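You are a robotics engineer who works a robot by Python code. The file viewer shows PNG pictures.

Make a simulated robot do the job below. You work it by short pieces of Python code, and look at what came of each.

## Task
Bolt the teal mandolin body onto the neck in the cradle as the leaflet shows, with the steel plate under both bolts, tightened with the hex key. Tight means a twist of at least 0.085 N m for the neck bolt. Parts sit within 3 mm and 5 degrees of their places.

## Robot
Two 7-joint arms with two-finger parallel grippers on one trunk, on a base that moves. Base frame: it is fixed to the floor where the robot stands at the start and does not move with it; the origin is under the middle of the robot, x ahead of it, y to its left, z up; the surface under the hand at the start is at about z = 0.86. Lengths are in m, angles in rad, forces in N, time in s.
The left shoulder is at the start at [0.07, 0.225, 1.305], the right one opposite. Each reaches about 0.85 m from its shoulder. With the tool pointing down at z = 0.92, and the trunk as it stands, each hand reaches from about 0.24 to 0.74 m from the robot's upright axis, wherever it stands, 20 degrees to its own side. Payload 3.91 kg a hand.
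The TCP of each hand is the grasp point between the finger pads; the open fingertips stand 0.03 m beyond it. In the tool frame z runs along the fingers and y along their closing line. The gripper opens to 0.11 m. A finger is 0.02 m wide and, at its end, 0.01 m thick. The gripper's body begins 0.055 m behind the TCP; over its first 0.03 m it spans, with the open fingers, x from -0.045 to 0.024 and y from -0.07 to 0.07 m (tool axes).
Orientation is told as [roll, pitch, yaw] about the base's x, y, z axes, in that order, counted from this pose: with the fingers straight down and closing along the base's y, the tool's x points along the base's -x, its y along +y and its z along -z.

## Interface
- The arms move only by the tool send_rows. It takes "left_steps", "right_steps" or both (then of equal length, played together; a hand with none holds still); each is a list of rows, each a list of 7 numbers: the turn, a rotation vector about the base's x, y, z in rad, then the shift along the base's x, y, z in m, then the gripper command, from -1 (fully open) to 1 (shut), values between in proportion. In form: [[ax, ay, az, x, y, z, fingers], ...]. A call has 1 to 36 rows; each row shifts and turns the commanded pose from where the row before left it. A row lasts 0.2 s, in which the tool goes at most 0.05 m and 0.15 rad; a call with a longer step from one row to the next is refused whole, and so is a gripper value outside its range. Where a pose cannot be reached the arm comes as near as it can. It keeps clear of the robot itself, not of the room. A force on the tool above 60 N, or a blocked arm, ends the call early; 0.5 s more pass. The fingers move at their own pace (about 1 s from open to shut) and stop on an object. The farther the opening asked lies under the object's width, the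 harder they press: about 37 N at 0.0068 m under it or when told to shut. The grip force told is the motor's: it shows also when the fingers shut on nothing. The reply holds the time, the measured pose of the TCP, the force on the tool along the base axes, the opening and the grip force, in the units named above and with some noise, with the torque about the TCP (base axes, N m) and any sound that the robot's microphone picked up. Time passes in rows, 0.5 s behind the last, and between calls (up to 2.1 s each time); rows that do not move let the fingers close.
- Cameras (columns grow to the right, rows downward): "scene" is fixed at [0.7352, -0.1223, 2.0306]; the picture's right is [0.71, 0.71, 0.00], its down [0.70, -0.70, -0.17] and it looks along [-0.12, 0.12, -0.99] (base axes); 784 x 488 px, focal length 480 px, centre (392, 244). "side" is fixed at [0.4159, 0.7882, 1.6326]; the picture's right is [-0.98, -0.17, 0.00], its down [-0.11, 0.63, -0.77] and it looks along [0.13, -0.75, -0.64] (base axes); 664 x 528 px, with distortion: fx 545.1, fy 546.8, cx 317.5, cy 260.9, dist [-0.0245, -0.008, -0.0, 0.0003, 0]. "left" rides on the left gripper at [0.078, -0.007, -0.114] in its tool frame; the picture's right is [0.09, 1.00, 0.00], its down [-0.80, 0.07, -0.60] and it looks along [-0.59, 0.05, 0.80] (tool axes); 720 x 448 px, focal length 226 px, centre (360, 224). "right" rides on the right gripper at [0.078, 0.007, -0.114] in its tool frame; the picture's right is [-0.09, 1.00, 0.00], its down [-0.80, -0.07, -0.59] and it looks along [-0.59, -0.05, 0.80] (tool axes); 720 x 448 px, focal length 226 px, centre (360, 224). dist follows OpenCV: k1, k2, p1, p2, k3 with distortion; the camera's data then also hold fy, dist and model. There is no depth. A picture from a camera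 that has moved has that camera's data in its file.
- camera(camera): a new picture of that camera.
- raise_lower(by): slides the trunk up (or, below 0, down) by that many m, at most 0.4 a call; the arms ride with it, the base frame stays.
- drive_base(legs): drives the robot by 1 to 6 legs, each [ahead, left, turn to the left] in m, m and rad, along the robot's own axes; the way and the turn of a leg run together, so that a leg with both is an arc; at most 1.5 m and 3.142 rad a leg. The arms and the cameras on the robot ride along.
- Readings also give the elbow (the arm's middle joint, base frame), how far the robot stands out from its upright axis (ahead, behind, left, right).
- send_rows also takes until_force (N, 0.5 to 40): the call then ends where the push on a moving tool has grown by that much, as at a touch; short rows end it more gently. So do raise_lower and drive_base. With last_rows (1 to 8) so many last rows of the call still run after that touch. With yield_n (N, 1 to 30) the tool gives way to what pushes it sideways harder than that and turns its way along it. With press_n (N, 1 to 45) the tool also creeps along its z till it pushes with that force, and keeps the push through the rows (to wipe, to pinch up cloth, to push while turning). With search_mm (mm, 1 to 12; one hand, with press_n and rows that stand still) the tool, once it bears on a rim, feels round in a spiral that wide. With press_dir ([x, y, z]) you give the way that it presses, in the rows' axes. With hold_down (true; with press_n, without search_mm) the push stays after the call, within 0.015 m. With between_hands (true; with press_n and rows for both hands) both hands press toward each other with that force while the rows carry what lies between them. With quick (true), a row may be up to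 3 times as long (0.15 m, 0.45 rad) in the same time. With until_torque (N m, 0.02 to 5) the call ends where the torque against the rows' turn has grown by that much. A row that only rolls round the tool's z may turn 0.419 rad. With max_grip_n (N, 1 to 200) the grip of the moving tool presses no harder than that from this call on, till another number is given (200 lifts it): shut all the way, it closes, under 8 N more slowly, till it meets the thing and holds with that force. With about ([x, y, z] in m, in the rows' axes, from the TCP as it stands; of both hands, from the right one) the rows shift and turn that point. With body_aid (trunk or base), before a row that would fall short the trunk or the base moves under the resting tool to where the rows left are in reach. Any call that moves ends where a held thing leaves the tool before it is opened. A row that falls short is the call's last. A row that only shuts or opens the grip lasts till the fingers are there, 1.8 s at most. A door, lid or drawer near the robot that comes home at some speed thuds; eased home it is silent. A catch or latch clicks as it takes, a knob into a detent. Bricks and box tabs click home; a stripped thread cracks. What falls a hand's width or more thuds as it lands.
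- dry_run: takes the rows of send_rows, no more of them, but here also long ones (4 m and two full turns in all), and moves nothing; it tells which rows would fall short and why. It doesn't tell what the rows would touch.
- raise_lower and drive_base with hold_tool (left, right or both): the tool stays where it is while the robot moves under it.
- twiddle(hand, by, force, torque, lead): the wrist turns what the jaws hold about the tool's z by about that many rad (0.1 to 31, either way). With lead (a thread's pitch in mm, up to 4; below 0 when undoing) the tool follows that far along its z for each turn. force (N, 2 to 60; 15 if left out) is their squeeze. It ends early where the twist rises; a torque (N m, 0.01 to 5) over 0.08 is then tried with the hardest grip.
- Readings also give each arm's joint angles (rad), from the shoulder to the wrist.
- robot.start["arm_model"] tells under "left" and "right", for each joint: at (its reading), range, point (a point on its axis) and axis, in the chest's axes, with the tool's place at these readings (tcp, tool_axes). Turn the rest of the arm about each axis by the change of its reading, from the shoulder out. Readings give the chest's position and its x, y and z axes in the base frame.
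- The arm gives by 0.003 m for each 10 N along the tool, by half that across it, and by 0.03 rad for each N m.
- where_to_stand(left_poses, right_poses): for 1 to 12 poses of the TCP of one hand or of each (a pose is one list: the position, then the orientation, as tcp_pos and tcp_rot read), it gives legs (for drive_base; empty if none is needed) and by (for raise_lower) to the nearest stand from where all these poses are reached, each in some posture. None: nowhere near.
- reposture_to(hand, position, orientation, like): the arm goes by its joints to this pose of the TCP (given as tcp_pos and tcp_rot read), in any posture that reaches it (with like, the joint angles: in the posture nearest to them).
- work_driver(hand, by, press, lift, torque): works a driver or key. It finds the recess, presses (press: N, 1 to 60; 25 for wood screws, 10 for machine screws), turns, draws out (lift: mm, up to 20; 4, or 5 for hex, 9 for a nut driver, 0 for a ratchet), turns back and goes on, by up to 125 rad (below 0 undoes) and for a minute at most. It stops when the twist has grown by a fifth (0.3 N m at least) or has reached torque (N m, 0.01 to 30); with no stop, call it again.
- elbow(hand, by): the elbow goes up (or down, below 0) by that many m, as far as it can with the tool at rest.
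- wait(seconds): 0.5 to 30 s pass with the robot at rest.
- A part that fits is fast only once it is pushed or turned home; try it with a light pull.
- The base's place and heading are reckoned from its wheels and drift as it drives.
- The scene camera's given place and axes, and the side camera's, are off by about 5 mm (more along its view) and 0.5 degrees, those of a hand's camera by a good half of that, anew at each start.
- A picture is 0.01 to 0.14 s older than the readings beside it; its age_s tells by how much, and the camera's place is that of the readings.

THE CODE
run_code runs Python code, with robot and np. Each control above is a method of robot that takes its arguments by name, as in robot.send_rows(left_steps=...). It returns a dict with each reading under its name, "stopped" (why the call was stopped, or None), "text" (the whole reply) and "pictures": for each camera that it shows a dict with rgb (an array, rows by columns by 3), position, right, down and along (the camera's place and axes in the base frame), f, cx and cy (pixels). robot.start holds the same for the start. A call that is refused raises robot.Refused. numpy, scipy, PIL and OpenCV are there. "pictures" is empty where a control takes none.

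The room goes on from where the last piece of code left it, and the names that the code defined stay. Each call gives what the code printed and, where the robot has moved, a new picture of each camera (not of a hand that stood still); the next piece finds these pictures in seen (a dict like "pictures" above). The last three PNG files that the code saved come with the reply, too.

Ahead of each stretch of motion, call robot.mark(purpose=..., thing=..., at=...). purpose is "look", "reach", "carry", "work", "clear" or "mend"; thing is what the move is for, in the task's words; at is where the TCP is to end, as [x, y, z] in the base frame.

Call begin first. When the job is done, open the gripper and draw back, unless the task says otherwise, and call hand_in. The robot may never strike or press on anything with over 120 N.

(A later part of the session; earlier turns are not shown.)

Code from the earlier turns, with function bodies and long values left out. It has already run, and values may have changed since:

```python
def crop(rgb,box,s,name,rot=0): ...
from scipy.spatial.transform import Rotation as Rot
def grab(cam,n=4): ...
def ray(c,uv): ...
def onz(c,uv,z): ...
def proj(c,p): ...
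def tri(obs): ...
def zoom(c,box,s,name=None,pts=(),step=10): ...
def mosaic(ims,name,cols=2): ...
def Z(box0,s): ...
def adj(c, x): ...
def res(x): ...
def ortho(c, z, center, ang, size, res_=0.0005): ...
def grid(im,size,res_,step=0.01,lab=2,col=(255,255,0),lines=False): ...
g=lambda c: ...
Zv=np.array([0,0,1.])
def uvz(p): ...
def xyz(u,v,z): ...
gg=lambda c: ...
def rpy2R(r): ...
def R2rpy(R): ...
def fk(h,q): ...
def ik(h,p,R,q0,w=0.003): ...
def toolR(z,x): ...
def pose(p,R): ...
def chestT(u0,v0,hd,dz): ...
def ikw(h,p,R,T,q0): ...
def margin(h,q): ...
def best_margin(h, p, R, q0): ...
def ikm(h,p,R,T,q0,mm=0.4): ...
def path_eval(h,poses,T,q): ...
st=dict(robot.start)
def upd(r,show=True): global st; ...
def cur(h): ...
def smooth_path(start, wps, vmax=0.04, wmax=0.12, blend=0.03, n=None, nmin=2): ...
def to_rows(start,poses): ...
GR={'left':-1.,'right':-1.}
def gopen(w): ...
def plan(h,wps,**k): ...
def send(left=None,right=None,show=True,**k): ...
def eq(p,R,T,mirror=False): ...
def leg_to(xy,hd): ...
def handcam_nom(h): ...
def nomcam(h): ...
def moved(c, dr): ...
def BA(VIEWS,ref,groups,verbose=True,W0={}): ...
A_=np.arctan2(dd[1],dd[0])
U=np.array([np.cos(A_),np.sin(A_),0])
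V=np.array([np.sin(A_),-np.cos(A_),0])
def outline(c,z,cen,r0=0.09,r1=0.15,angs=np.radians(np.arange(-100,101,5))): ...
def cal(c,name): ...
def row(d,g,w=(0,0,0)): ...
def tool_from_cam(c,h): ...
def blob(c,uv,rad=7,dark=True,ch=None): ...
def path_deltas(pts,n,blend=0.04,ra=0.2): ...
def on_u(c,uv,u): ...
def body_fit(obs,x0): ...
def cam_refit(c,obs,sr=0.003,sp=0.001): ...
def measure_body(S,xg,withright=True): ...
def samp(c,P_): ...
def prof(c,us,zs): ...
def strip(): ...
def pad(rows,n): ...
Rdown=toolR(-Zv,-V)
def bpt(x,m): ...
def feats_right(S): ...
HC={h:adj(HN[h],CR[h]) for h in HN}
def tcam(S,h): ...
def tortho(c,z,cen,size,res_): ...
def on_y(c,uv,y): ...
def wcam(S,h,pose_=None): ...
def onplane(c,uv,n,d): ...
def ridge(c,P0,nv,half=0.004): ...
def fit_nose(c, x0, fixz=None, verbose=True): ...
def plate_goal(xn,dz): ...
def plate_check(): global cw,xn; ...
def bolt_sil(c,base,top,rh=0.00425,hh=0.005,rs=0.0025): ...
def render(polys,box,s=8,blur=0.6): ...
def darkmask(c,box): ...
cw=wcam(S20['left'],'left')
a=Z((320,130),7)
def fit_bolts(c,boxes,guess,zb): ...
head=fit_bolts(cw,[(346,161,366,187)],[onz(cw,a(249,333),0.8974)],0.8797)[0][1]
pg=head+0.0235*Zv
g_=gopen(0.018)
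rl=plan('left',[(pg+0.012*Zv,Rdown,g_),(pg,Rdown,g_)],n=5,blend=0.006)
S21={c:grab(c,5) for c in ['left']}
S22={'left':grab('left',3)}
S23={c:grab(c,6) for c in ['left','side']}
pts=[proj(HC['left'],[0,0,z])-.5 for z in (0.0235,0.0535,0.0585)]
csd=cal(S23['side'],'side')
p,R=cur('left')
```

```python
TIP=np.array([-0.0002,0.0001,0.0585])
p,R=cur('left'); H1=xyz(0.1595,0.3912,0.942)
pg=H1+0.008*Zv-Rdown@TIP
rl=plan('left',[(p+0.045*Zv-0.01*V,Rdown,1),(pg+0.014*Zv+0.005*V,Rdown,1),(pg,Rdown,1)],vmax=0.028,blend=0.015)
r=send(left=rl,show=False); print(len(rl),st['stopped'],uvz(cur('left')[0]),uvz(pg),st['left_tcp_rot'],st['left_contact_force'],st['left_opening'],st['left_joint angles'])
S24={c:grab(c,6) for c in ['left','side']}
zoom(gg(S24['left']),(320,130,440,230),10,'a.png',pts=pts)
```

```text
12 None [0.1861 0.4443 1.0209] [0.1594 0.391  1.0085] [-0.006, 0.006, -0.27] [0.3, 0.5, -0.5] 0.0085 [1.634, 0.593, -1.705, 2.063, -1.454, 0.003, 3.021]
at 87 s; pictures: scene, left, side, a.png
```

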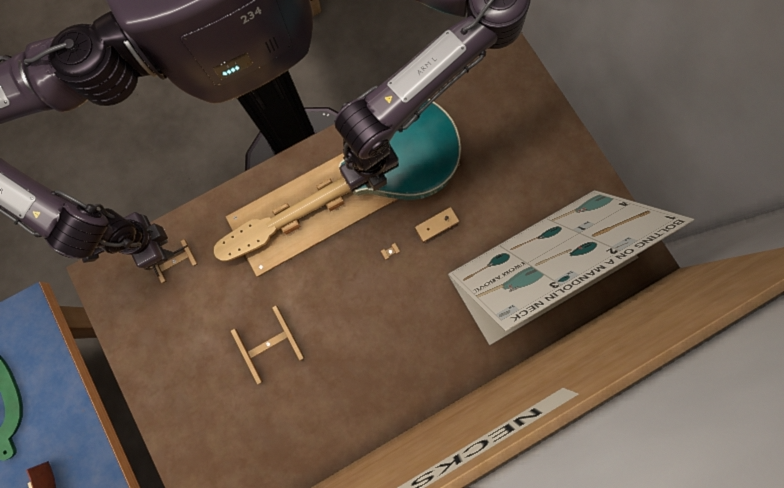

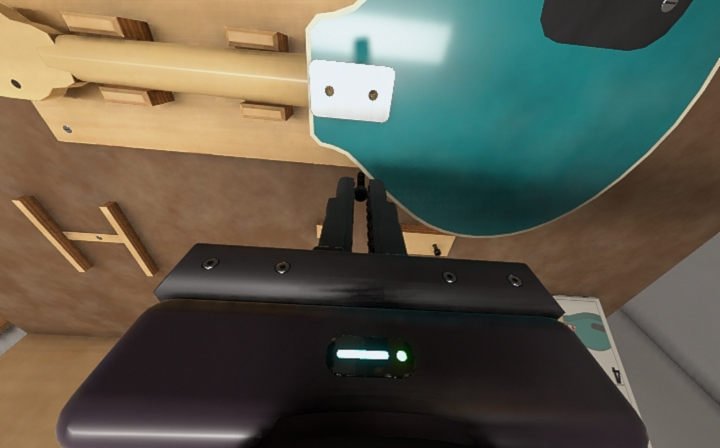

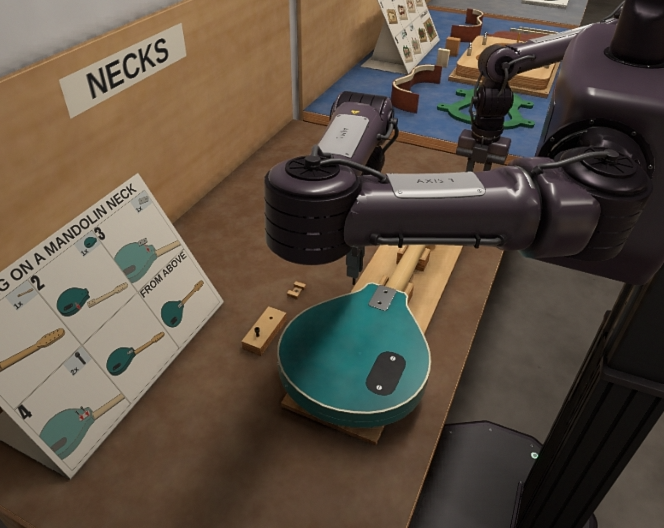

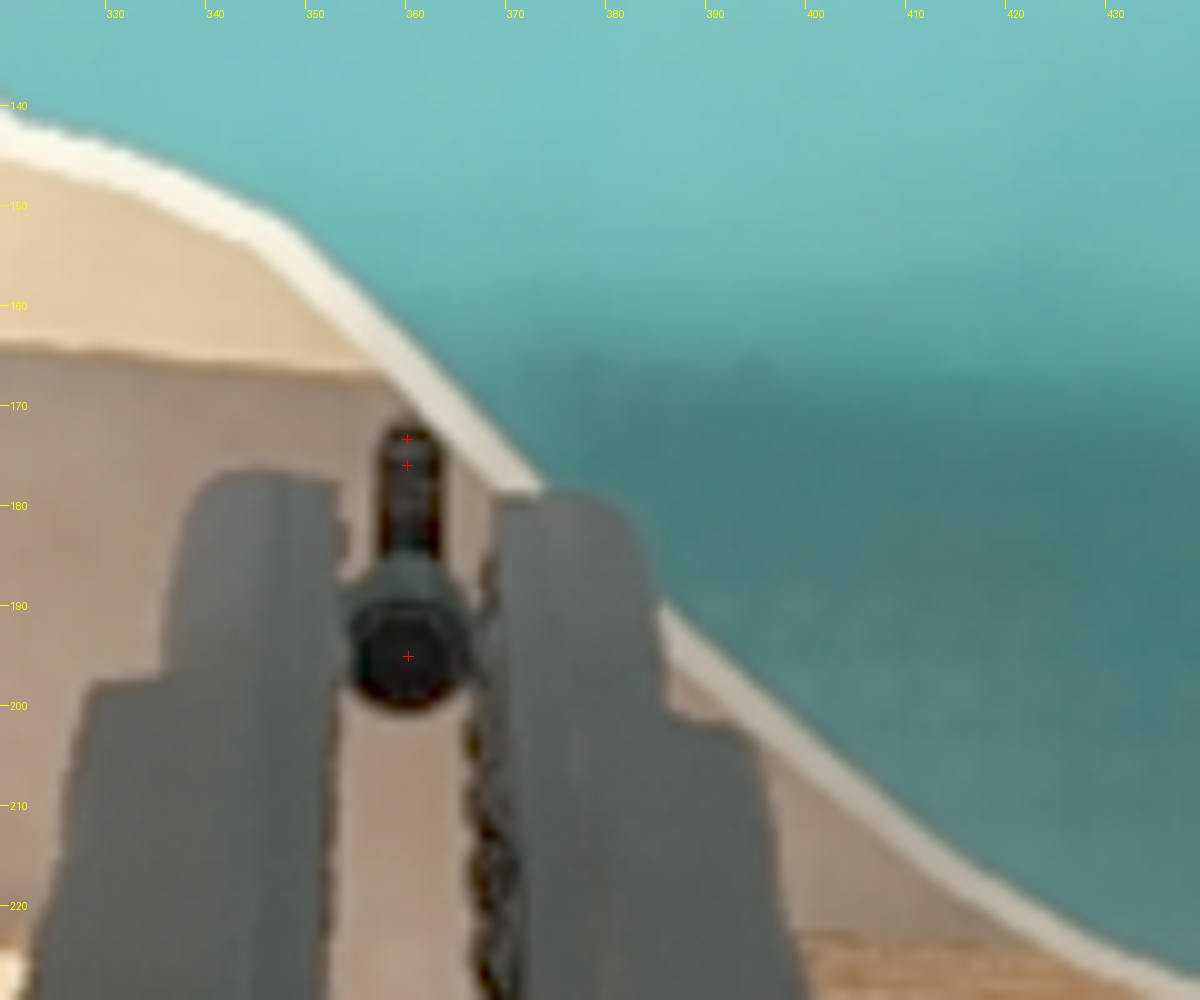

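```python
print(st['text'])
zoom(gg(S24['left']),(300,50,410,135),12,'a.png')
def Tnow(): return np.array(st['chest position']),np.array(st['chest axes'])
print(np.array(st['chest axes'])[:,0])
for yaw in (0,-30,-45,-60,-90):
    Ry=Rot.from_euler('z',np.radians(yaw)).as_matrix()@Rdown
    a_=path_eval('left',[(xyz(0.1595,0.391,z),Ry) for z in (1.05,1.01,0.975)],Tnow(),st['left_joint angles'])
    print(yaw,'%.4f %.2f j%d'%(a_[0],*a_[1]),a_[2][1])
```

```text
time: 86.6
left_tcp_pos: [0.4781, 0.0592, 1.0209]
left_tcp_rot: [-0.006, 0.006, -0.27]
left_contact_force: [0.3, 0.5, -0.5]
left_wrist_torque: [-0.02, 0.01, -0.01]
left_opening: 0.0085
left_grasp_force: 23.7
left_joint angles: [1.634, 0.593, -1.705, 2.063, -1.454, 0.003, 3.021]
left_elbow: [0.4982, 0.3439, 1.32]
left hand out of reach, approached as far as the arm can: row 9 (row 9: joint 5, 7 at its end (1 is at the shoulder); short by 0.018 m and 0.0 rad)
right_tcp_pos: [0.2347, -0.3756, 0.9554]
right_tcp_rot: [-0.001, -0.01, 1.299]
right_contact_force: [-0.1, 0.6, 0.4]
right_wrist_torque: [-0.03, 0.0, -0.01]
right_opening: 0.0238
right_grasp_force: 0.1
right_joint angles: [1.593, 1.833, -1.95, 2.304, -1.297, -0.234, 0.454]
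right_elbow: [-0.0386, -0.4386, 1.2964]
left joints allow a turn about the tool's z of: [6.109, 0.0]
trunk travel left (down, up): [-0.803, 0.137]
robot x, y, heading: [0.082, 0.0624, -0.261]
stands out: [0.427, 0.265, 0.441, 0.59]
chest position: [0.0884, 0.0625, 1.3061]
chest axes: [[0.9673, -0.2537, -0.0029], [0.2537, 0.9673, 0.0012], [0.0025, -0.0019, 1.0]]
[0.9673 0.2537 0.0025]
0 0.0000 0.05 j7 [ 1.7918 -0.1195 -1.8592  1.7695 -1.2203  0.1613  2.9251]
-30 0.0000 0.24 j2 [ 1.8892 -0.1487 -1.9339  1.7899 -1.1043  0.2283  2.4501]
-45 0.0000 0.24 j2 [ 1.8892 -0.1488 -1.9339  1.7898 -1.1042  0.2284  2.1883]
-60 0.0000 0.24 j2 [ 1.8893 -0.1488 -1.9339  1.7897 -1.1042  0.2284  1.9265]
-90 0.0000 0.24 j2 [ 1.8893 -0.149  -1.934   1.7896 -1.1041  0.2285  1.4029]
at 87 s; pictures: a.png
```

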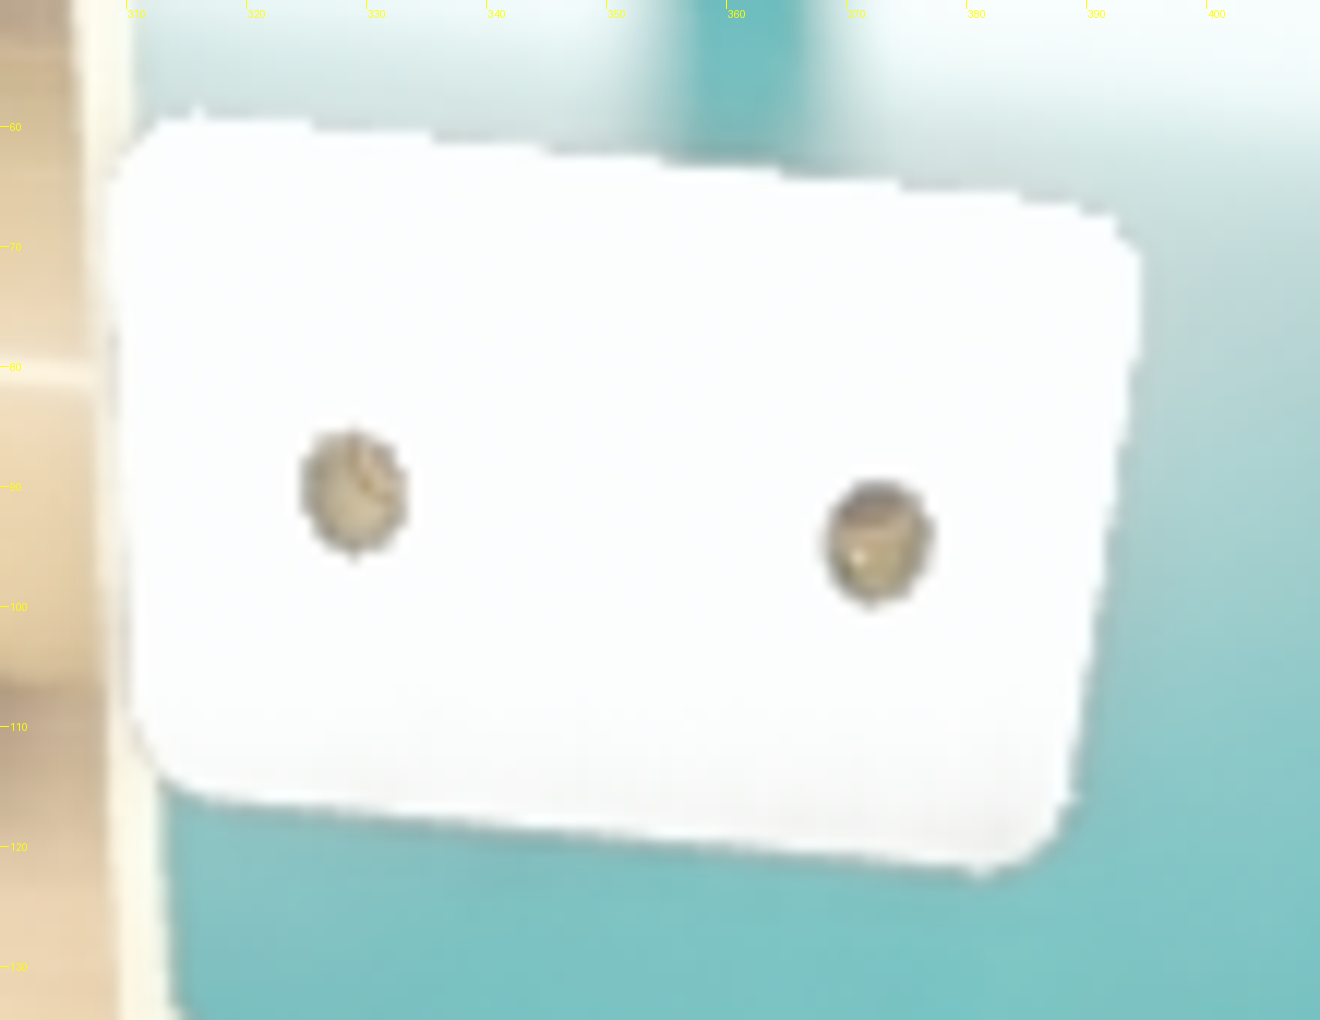

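```python
cw=wcam(S24['left'],'left'); a=Z((300,50),12)
h1,h2=onz(cw,a(355,493),0.942),onz(cw,a(878,542),0.942); print(uvz(h1),uvz(h2),np.linalg.norm(h1-h2))
Rb=Rot.from_euler('z',np.radians(-40)).as_matrix()@Rdown
H1=h1; pg=H1+0.009*Zv-Rb@TIP
rl=plan('left',[(pg+0.008*Zv+0.008*V,Rb,1),(pg,Rb,1)],vmax=0.02,wmax=0.13,blend=0.006)
t=robot.dry_run(left_steps=rl)['text']; print(len(rl),t)
if t.startswith('every row'):
    r=send(left=rl); print(uvz(cur('left')[0]),uvz(pg))
    S25={c:grab(c,6) for c in ['left']}
    zoom(gg(S25['left']),(320,120,440,220),10,'a.png',pts=pts)
```

```text
[0.1583 0.3914 0.942 ] [0.19   0.3911 0.942 ] 0.03170664876164301
8 every row is in reach
time: 88.7
left_tcp_pos: [0.4193, 0.0471, 1.0092]
left_tcp_rot: [0.001, -0.006, -0.975]
left_contact_force: [-0.2, 0.9, -0.2]
left_wrist_torque: [-0.01, 0.02, 0.01]
left_opening: 0.0085
left_grasp_force: 23.8
left_joint angles: [1.833, 0.454, -1.951, 2.218, -1.218, 0.023, 2.578]
left_elbow: [0.4979, 0.3057, 1.3704]
right_tcp_pos: [0.2346, -0.3756, 0.9555]
right_tcp_rot: [-0.001, -0.01, 1.299]
right_contact_force: [-0.6, 0.1, -0.5]
right_wrist_torque: [-0.02, -0.01, -0.03]
right_opening: 0.0238
right_grasp_force: 0.0
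right_joint angles: [1.63, 1.834, -1.984, 2.3, -1.302, -0.241, 0.452]
right_elbow: [-0.0381, -0.4428, 1.2954]
left joints allow a turn about the tool's z of: [5.76, -0.349]
trunk travel left (down, up): [-0.803, 0.137]
robot x, y, heading: [0.082, 0.0624, -0.261]
stands out: [0.407, 0.265, 0.408, 0.591]
chest position: [0.0873, 0.0618, 1.308]
chest axes: [[0.9673, -0.2538, -0.0027], [0.2538, 0.9673, 0.0015], [0.0023, -0.0021, 1.0]]
[0.1586 0.391  1.0092] [0.1584 0.3911 1.0095]
at 89 s; pictures: scene, left, side, a.png
```

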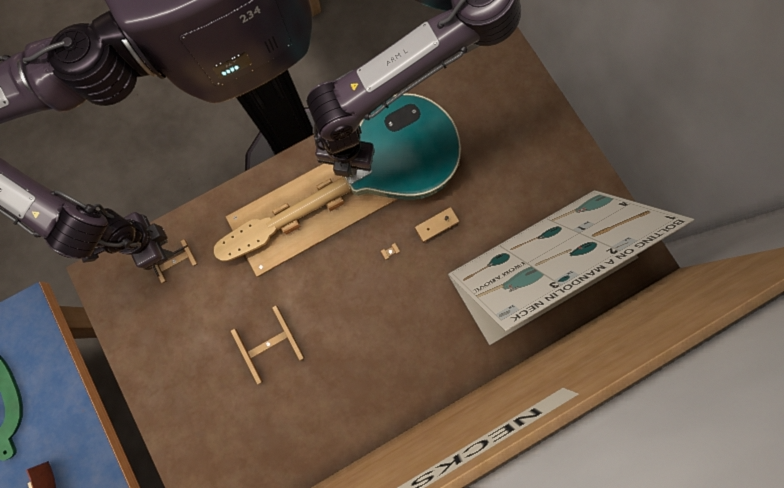

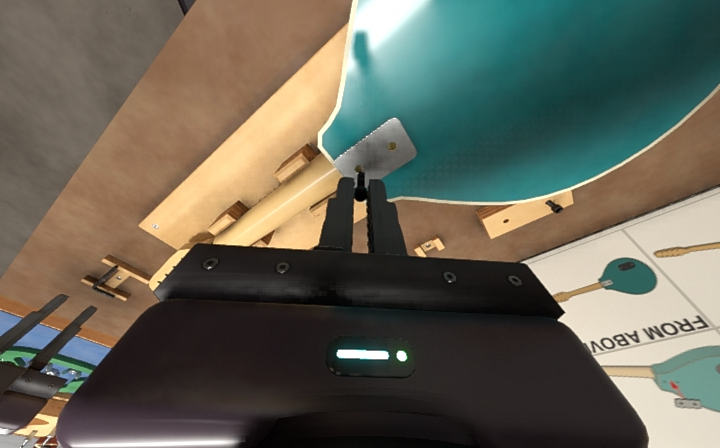

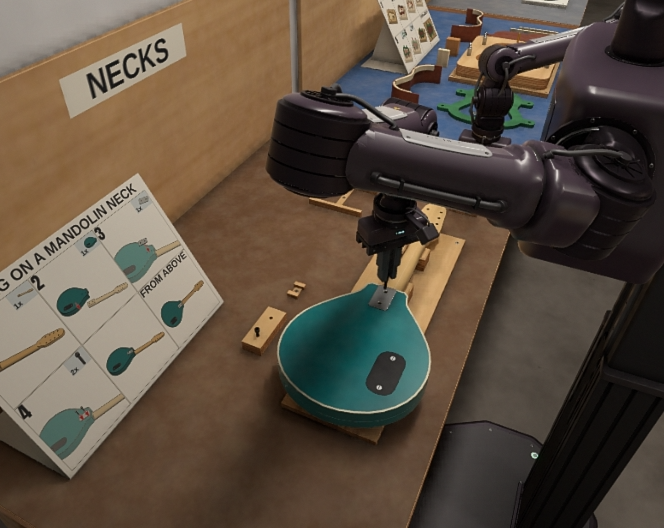

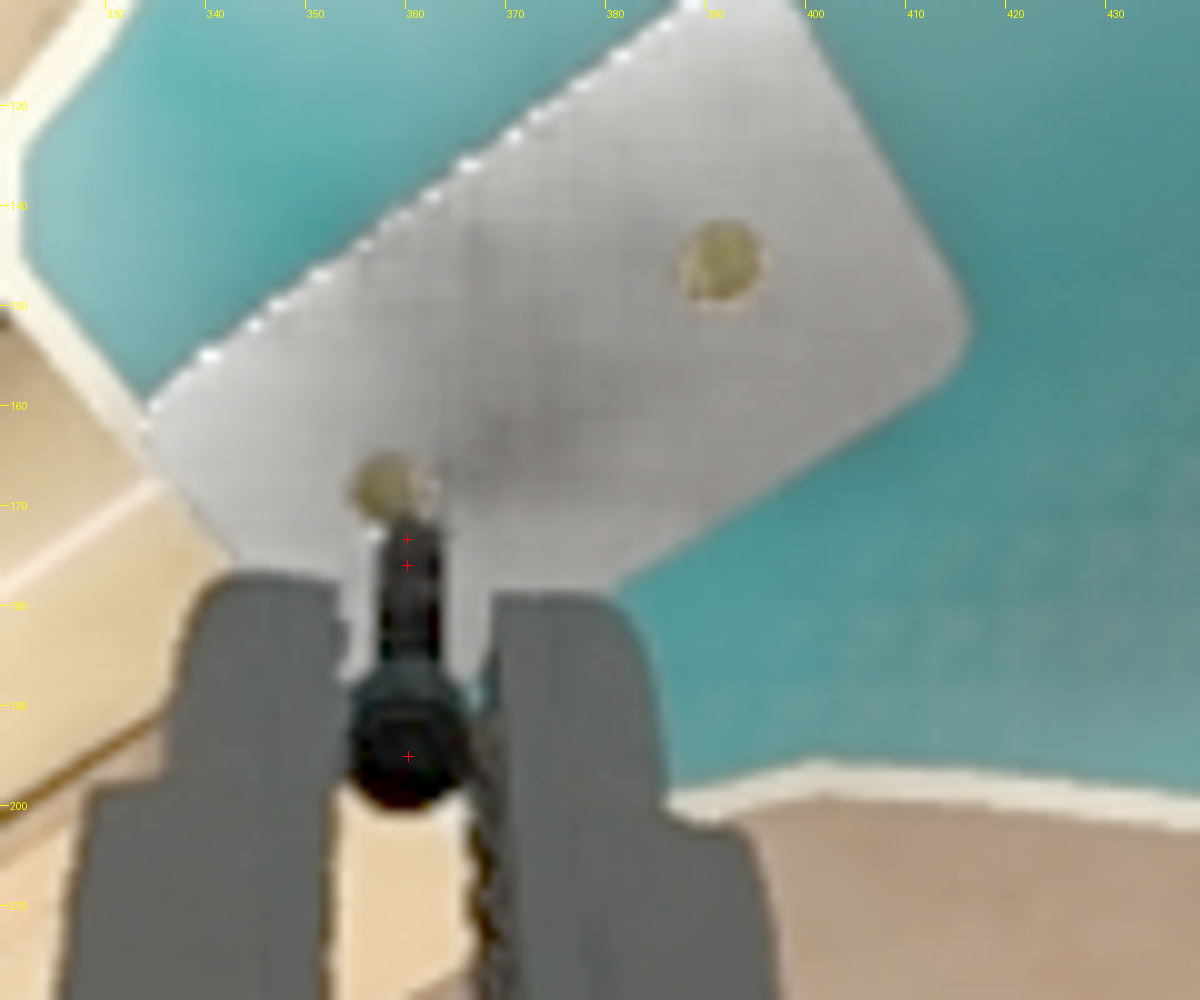

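```python
S25['side']=grab('side',8); cw=wcam(S25['left'],'left'); a=Z((320,120),10); p,R=cur('left')
xn=fit_nose(cw,np.r_[xyz(0.1585,0.391,0.9395),A_],0.002)
for z in (0.941,0.942,0.943):
    h1,h2=onz(cw,a(392,493),z),onz(cw,a(722,264),z); print(z,uvz(h1),uvz(h2),np.linalg.norm(h1-h2))
tp=onplane(HC['left'],a(411,548),np.array([0,0,1.]),0.0585); print('tip tool',tp,'world',uvz(p+R@tp))
print('head',onplane(HC['left'],a(409,745),np.array([0,0,1.]),0.0235))
csd=cal(S25['side'],'side')
mosaic([zoom(gg(S25['side']),(365,265,405,315),16,pts=[proj(csd,q)-.5 for q in (p+R@tp,h1,h2,p+R@[0,0,0.03])]),zoom(gg(S23['left']),(340,160,380,210),16),zoom(gg(S25['left']),(340,160,380,210),16)],'a.png',3)
```

```text
nose fit n=29 rms 0.40 mm [0.1574 0.3904 0.9398] heading 0.0073
0.941 [0.1572 0.3908 0.941 ] [0.1891 0.3903 0.941 ] 0.03187409583193465
0.942 [0.1574 0.3905 0.942 ] [0.1891 0.39   0.942 ] 0.03169385545284559
0.943 [0.1577 0.3901 0.943 ] [0.1892 0.3896 0.943 ] 0.03151361507375653
tip tool [-0.0007  0.0003  0.0585] world [0.1582 0.3921 0.9507]
head [ 0.0009 -0.0001  0.0235]
at 89 s; pictures: a.png
```

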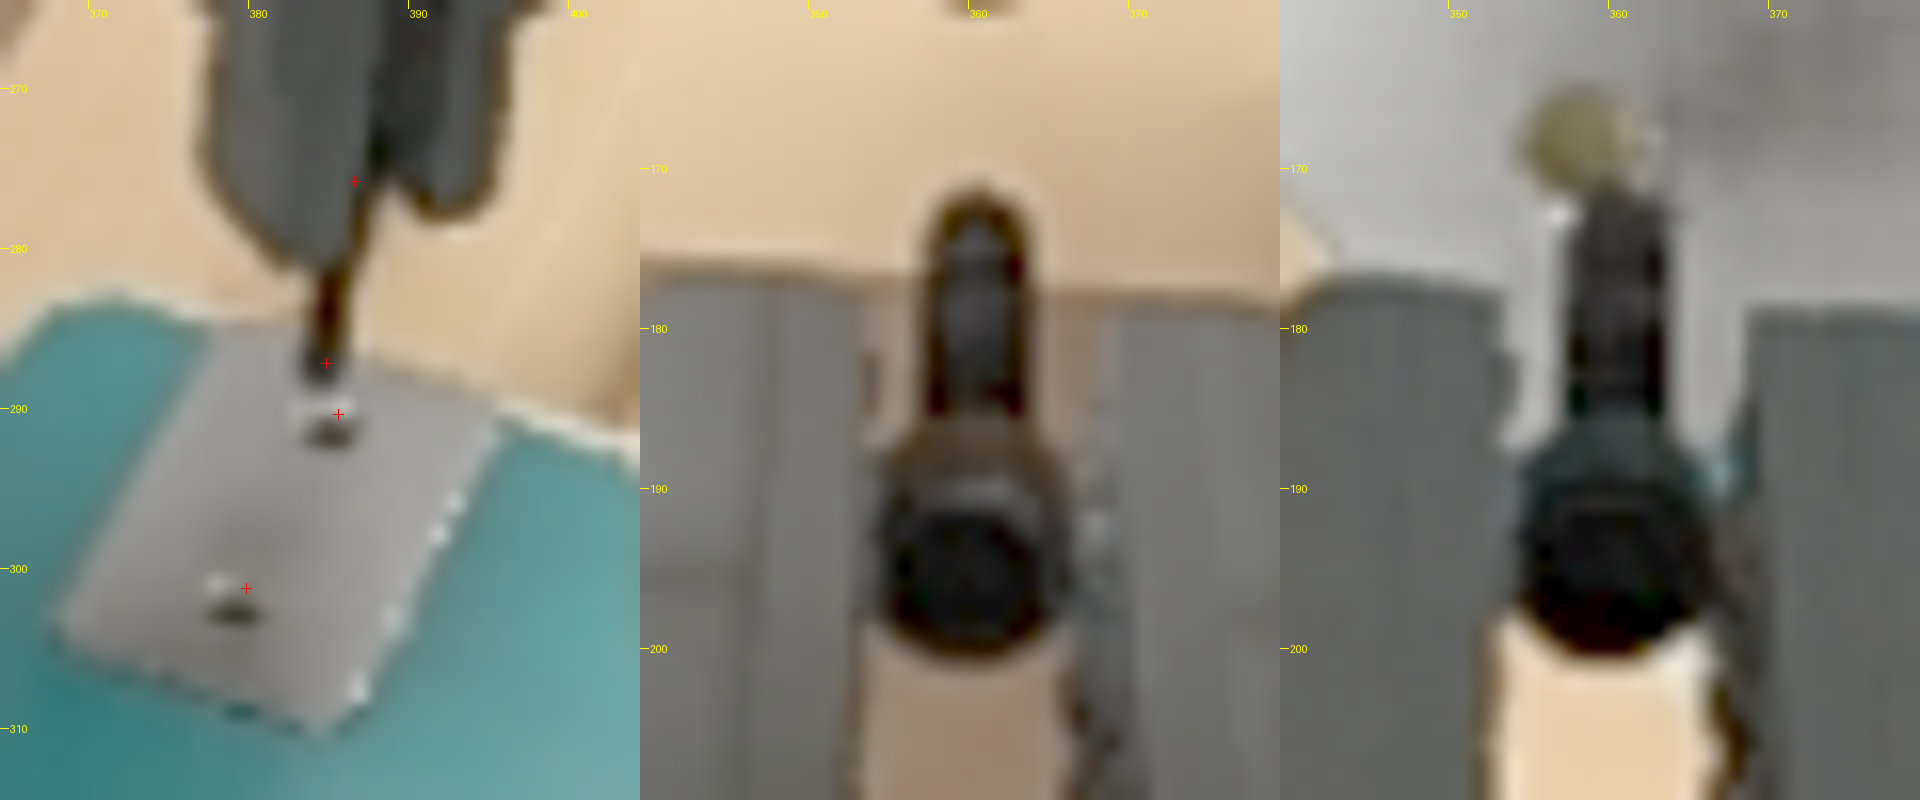

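```python
TIP=tp.copy()
d=-0.0009*U-0.0015*V
r=send(left=[row(d*0.6-0.002*Zv,1),row(d*0.4-0.003*Zv,1),row(-0.002*Zv,1),row([0,0,0],1)],show=False); print(uvz(cur('left')[0]),st['left_tcp_rot'],st['left_contact_force'])
S26={'left':grab('left',6),'side':grab('side',8)}
cw=wcam(S26['left'],'left'); p,R=cur('left')
mosaic([zoom(gg(S26['side']),(365,270,405,315),16),zoom(gg(S26['left']),(340,140,405,190),16)],'a.png',2)
```

```text
[0.1585 0.3898 1.0027] [0.001, -0.006, -0.973] [0.4, -0.5, 0.2]
at 90 s; pictures: scene, left, side
```

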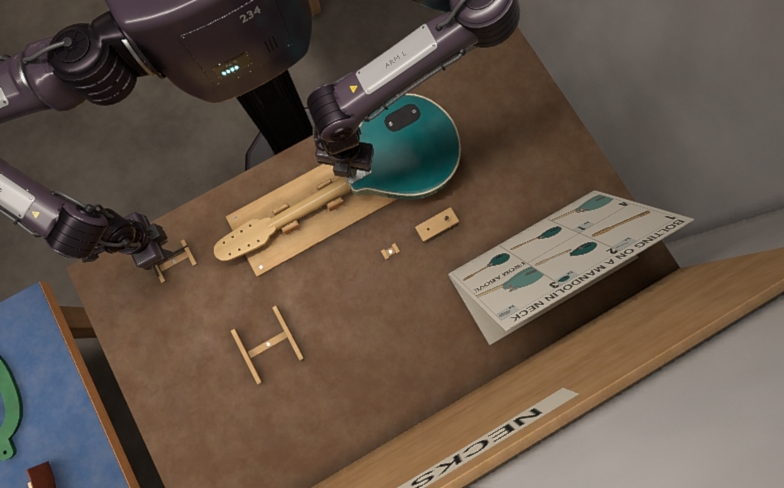

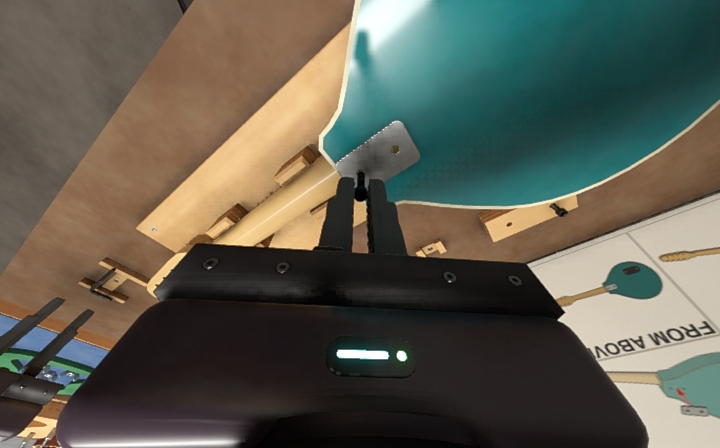

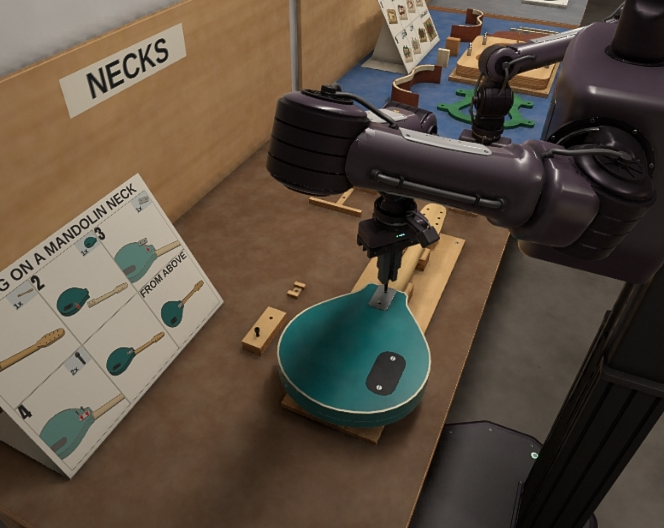

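```python
_k=[0]
def nm():
    _k[0]+=1; return 'v%03d.png'%_k[0]
mosaic([zoom(gg(S26['side']),(365,270,405,315),16),zoom(gg(S26['left']),(340,140,405,190),16)],nm(),2)
```

```text
at 90 s; pictures: none, as the robot has not moved
```

```python
mosaic([zoom(gg(S26['side']),(365,270,405,315),14),zoom(gg(S26['left']),(340,140,405,190),14)],nm(),2)
```

```text
at 90 s; pictures: v002.png
```

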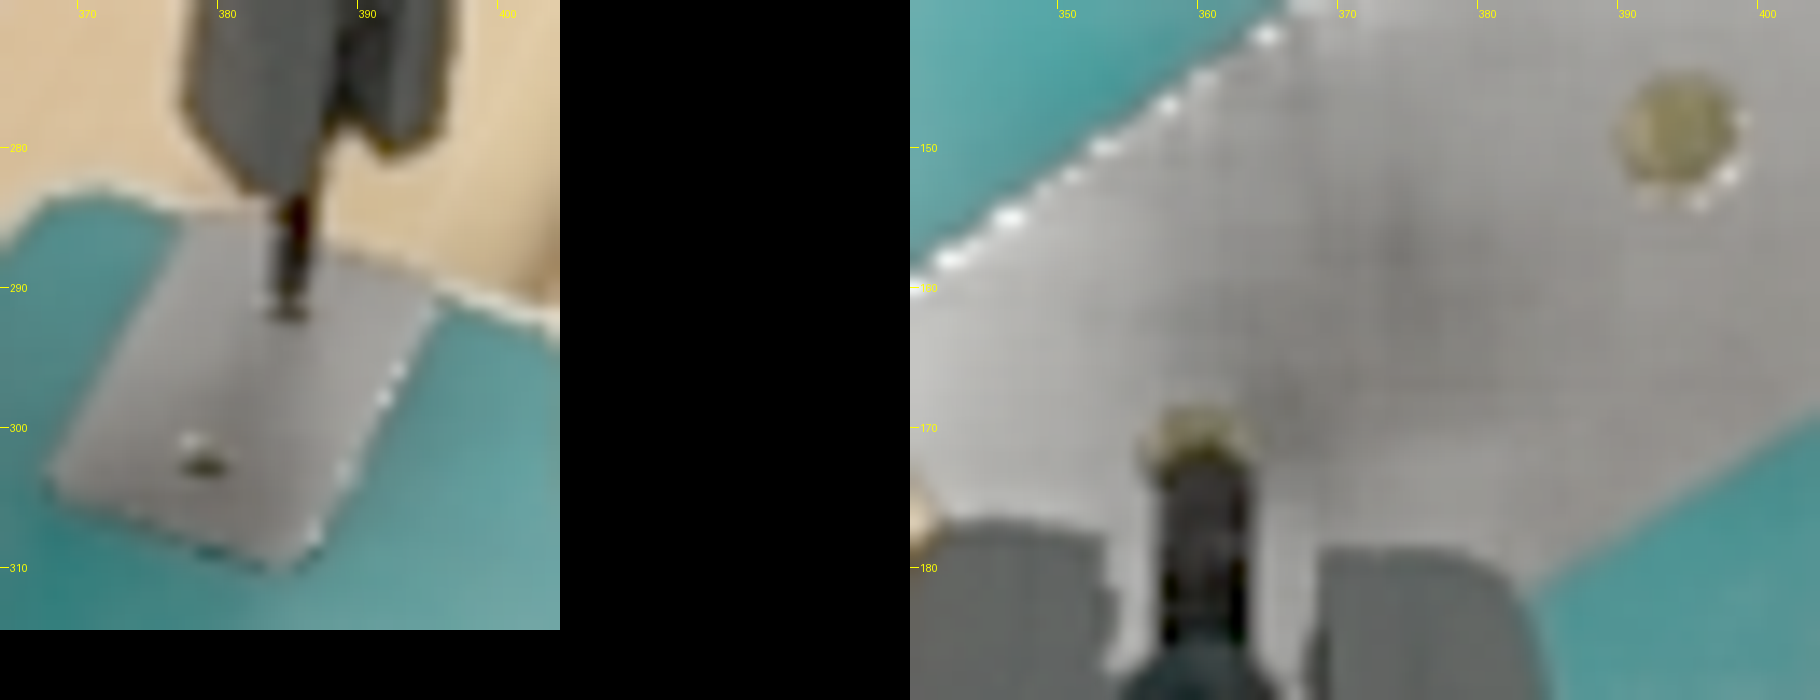

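```python
p,R=cur('left'); z0=p[2]
rl=[row(0.0004*R[:,0]-0.001*Zv,1)]+[row(-0.0015*Zv,1)]*4+[row(-0.003*Zv,1)]*5+[row(-0.0015*Zv,1)]*6
r=send(left=rl,until_force=3.0,show=False); print(st['stopped'],uvz(cur('left')[0]),z0-cur('left')[0][2],st['left_tcp_rot'],st['left_contact_force'])
S27={'left':grab('left',4),'side':grab('side',6)}
mosaic([zoom(gg(S27['side']),(365,270,405,315),14),zoom(gg(S27['left']),(340,150,410,210),12)],nm(),2)
```

```text
stopped in row 15 (left hand): the force on the tool changed by as much as was asked; the commanded pose now lies on the row's line, as far along as the tool got [0.1599 0.3885 0.977 ] 0.025699999999999945 [0.001, -0.006, -0.973] [-0.2, 0.8, -1.8]
at 93 s; pictures: scene, left, side, v003.png
```

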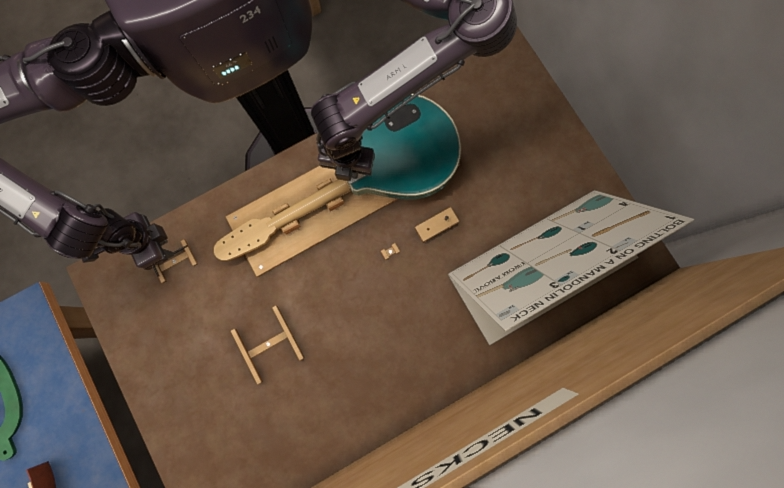

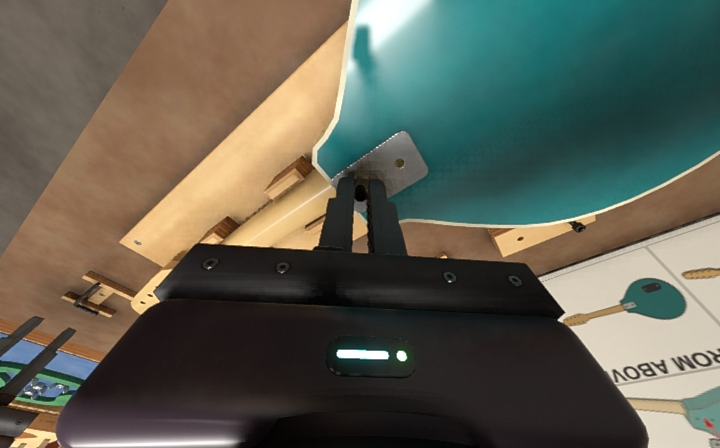

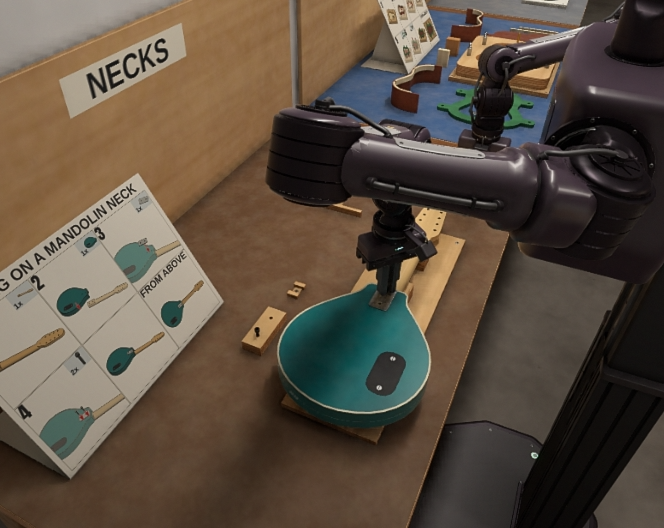

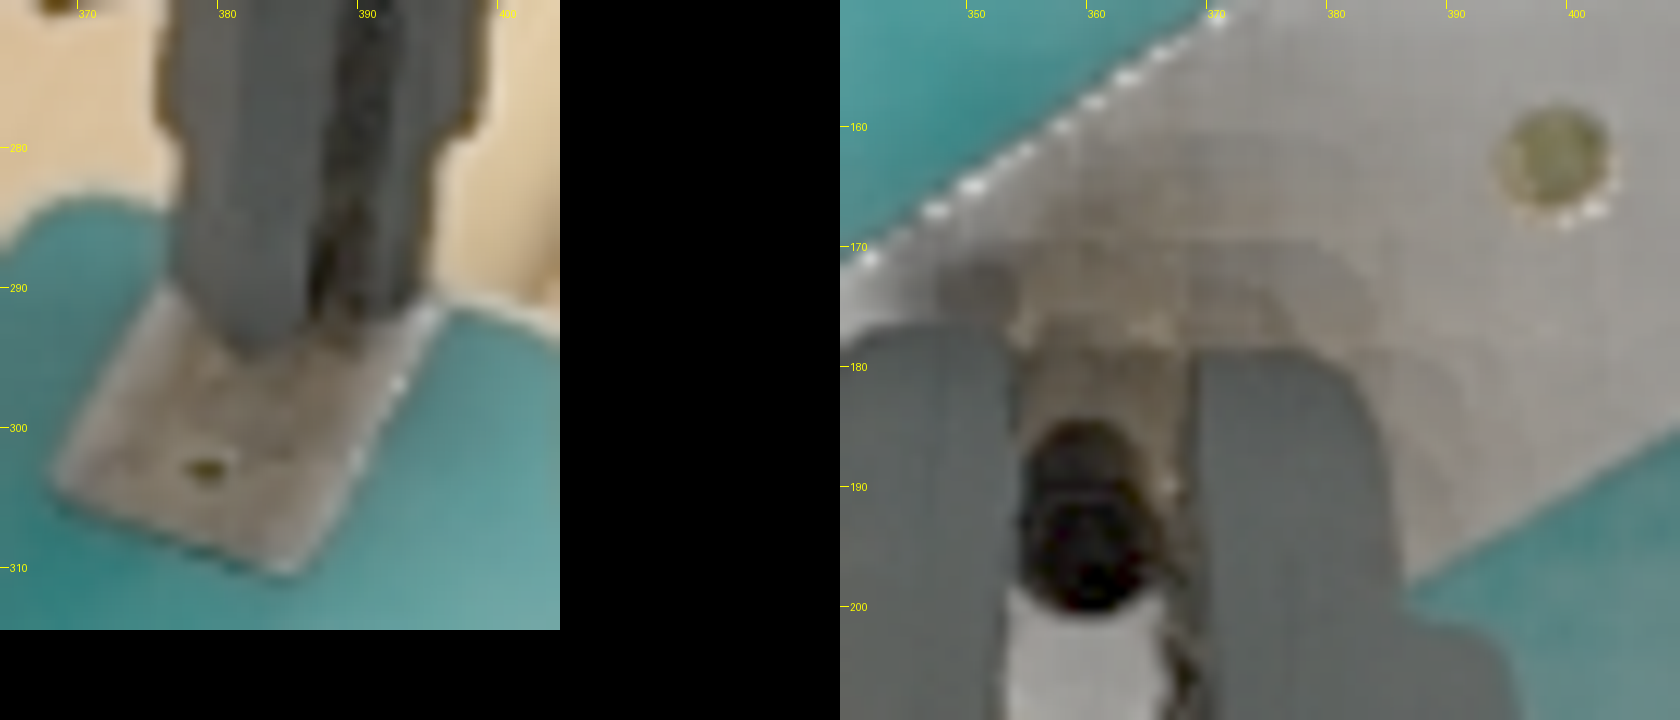

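```python
robot.mark(purpose='work',thing='first neck bolt',at=(cur('left')[0]-0.003*Zv).tolist())
r=send(left=[row(-0.001*Zv,1),row([0,0,0],1),row([0,0,0],1)],show=False); print(st['left_mean force'],uvz(cur('left')[0]))
r=upd(robot.twiddle(hand='left',by=9.4,force=12,torque=0.05,lead=0.8))
print(uvz(cur('left')[0]))
S28={'left':grab('left',4),'side':grab('side',6)}
mosaic([zoom(gg(S28['side']),(365,270,405,315),14),zoom(gg(S28['left']),(320,150,410,230),9,pts=pts)],nm(),2)
```

```text
[-0.42, 2.0, 1.29] [0.1599 0.3885 0.977 ]
time: 121.0
left_tcp_pos: [0.4187, 0.0484, 0.9746]
left_tcp_rot: [0.0, -0.003, 2.18]
left_contact_force: [-0.5, -0.3, -0.2]
left_mean force: [0.33, -0.64, -0.49]
left_wrist_torque: [0.01, 0.02, 0.02]
left_opening: 0.0157
left_grasp_force: 0.0
left_joint angles: [1.717, 0.447, -1.969, 2.168, -1.218, -0.075, -0.593]
left_elbow: [0.5053, 0.3006, 1.3399]
right_tcp_pos: [0.2344, -0.3755, 0.9556]
right_tcp_rot: [-0.001, -0.01, 1.299]
right_contact_force: [0.6, -0.9, 0.3]
right_mean force: [0.12, 0.07, -0.13]
right_wrist_torque: [0.03, 0.02, -0.02]
right_opening: 0.0238
right_grasp_force: 0.1
right_joint angles: [1.63, 1.834, -1.983, 2.302, -1.304, -0.241, 0.452]
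right_elbow: [-0.0382, -0.4426, 1.2937]
trunk travel left (down, up): [-0.802, 0.138]
robot x, y, heading: [0.082, 0.0624, -0.261]
stands out: [0.417, 0.265, 0.407, 0.591]
chest position: [0.0871, 0.0619, 1.3076]
chest axes: [[0.9673, -0.2538, -0.0026], [0.2538, 0.9673, 0.0015], [0.0022, -0.0021, 1.0]]
fingers rolled: 9.407
strokes: 4
[0.1597 0.3901 0.9746]
at 121 s; pictures: scene, left, side, v004.png
```

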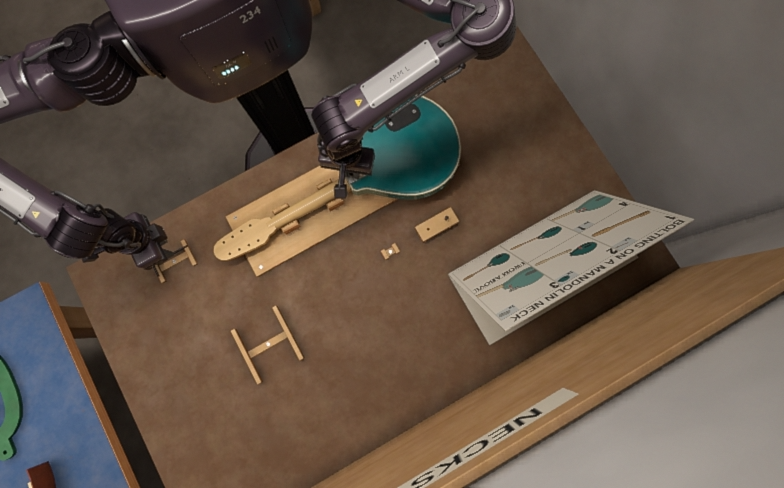

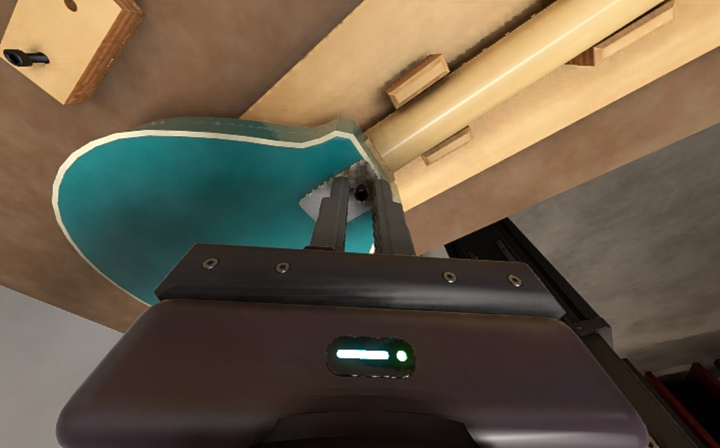

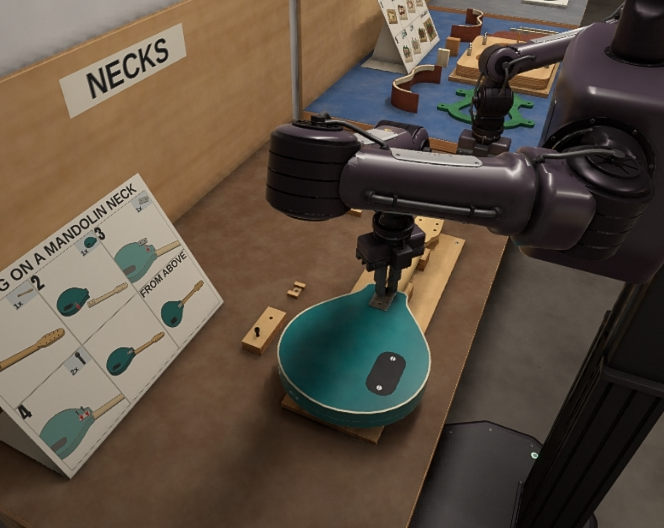

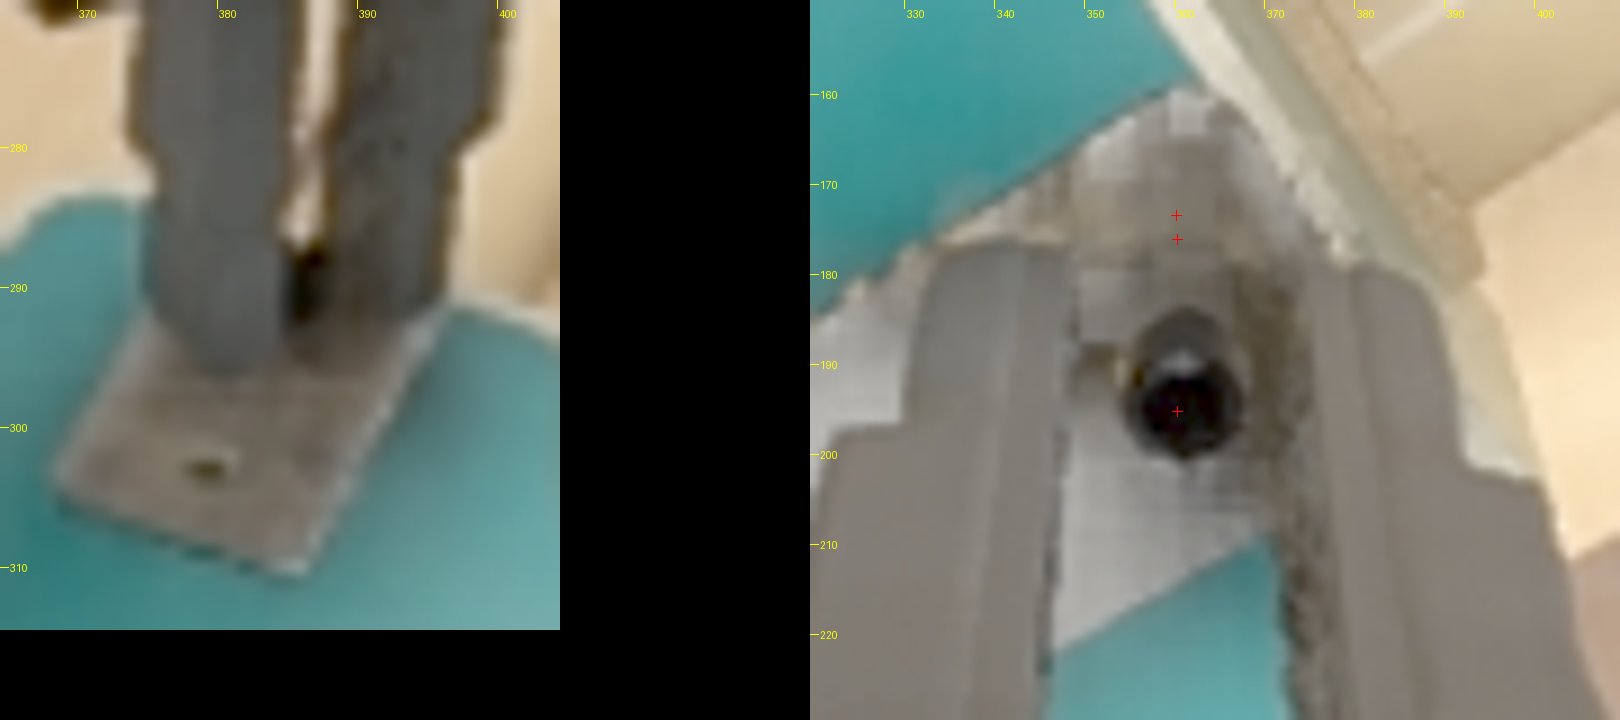

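```python
p,R=cur('left'); GR['left']=gopen(0.0157); g_=gopen(0.022)
Rb2=Rot.from_euler('z',np.radians(-125)).as_matrix()@Rdown
pB=xyz(0.3077,0.5838,0.946)
rl=plan('left',[(p+0.03*Zv,R,gopen(0.0157)),(pB+0.045*Zv-0.01*V,Rb2,g_),(pB,Rb2,g_)],vmax=0.03,wmax=0.14,blend=0.012)
t=robot.dry_run(left_steps=rl)['text']; print(len(rl),t)
if t.startswith('every row'):
    robot.mark(purpose='reach',thing='second neck bolt',at=pB.tolist())
    r=send(left=rl,show=False); print(uvz(cur('left')[0]),st['left_joint angles'],st['left_tcp_rot'])
    S29={'left':grab('left',5),'side':grab('side',8)}
    csd=cal(S29['side'],'side'); hb=xyz(0.1583,0.390,0.9416)
    mosaic([zoom(gg(S29['side']),(365,270,405,315),14,pts=[proj(csd,hb+z*Zv)-.5 for z in (0,0.005,0.01)]),zoom(gg(S29['left']),(300,110,420,230),6,pts=pts)],nm(),2)
```

```text
17 every row is in reach
[0.308  0.5831 0.9472] [1.644, 0.648, -2.007, 1.501, -1.183, 0.079, 0.23] [0.001, 0.006, -2.455]
at 125 s; pictures: scene, left, side, v005.png
```

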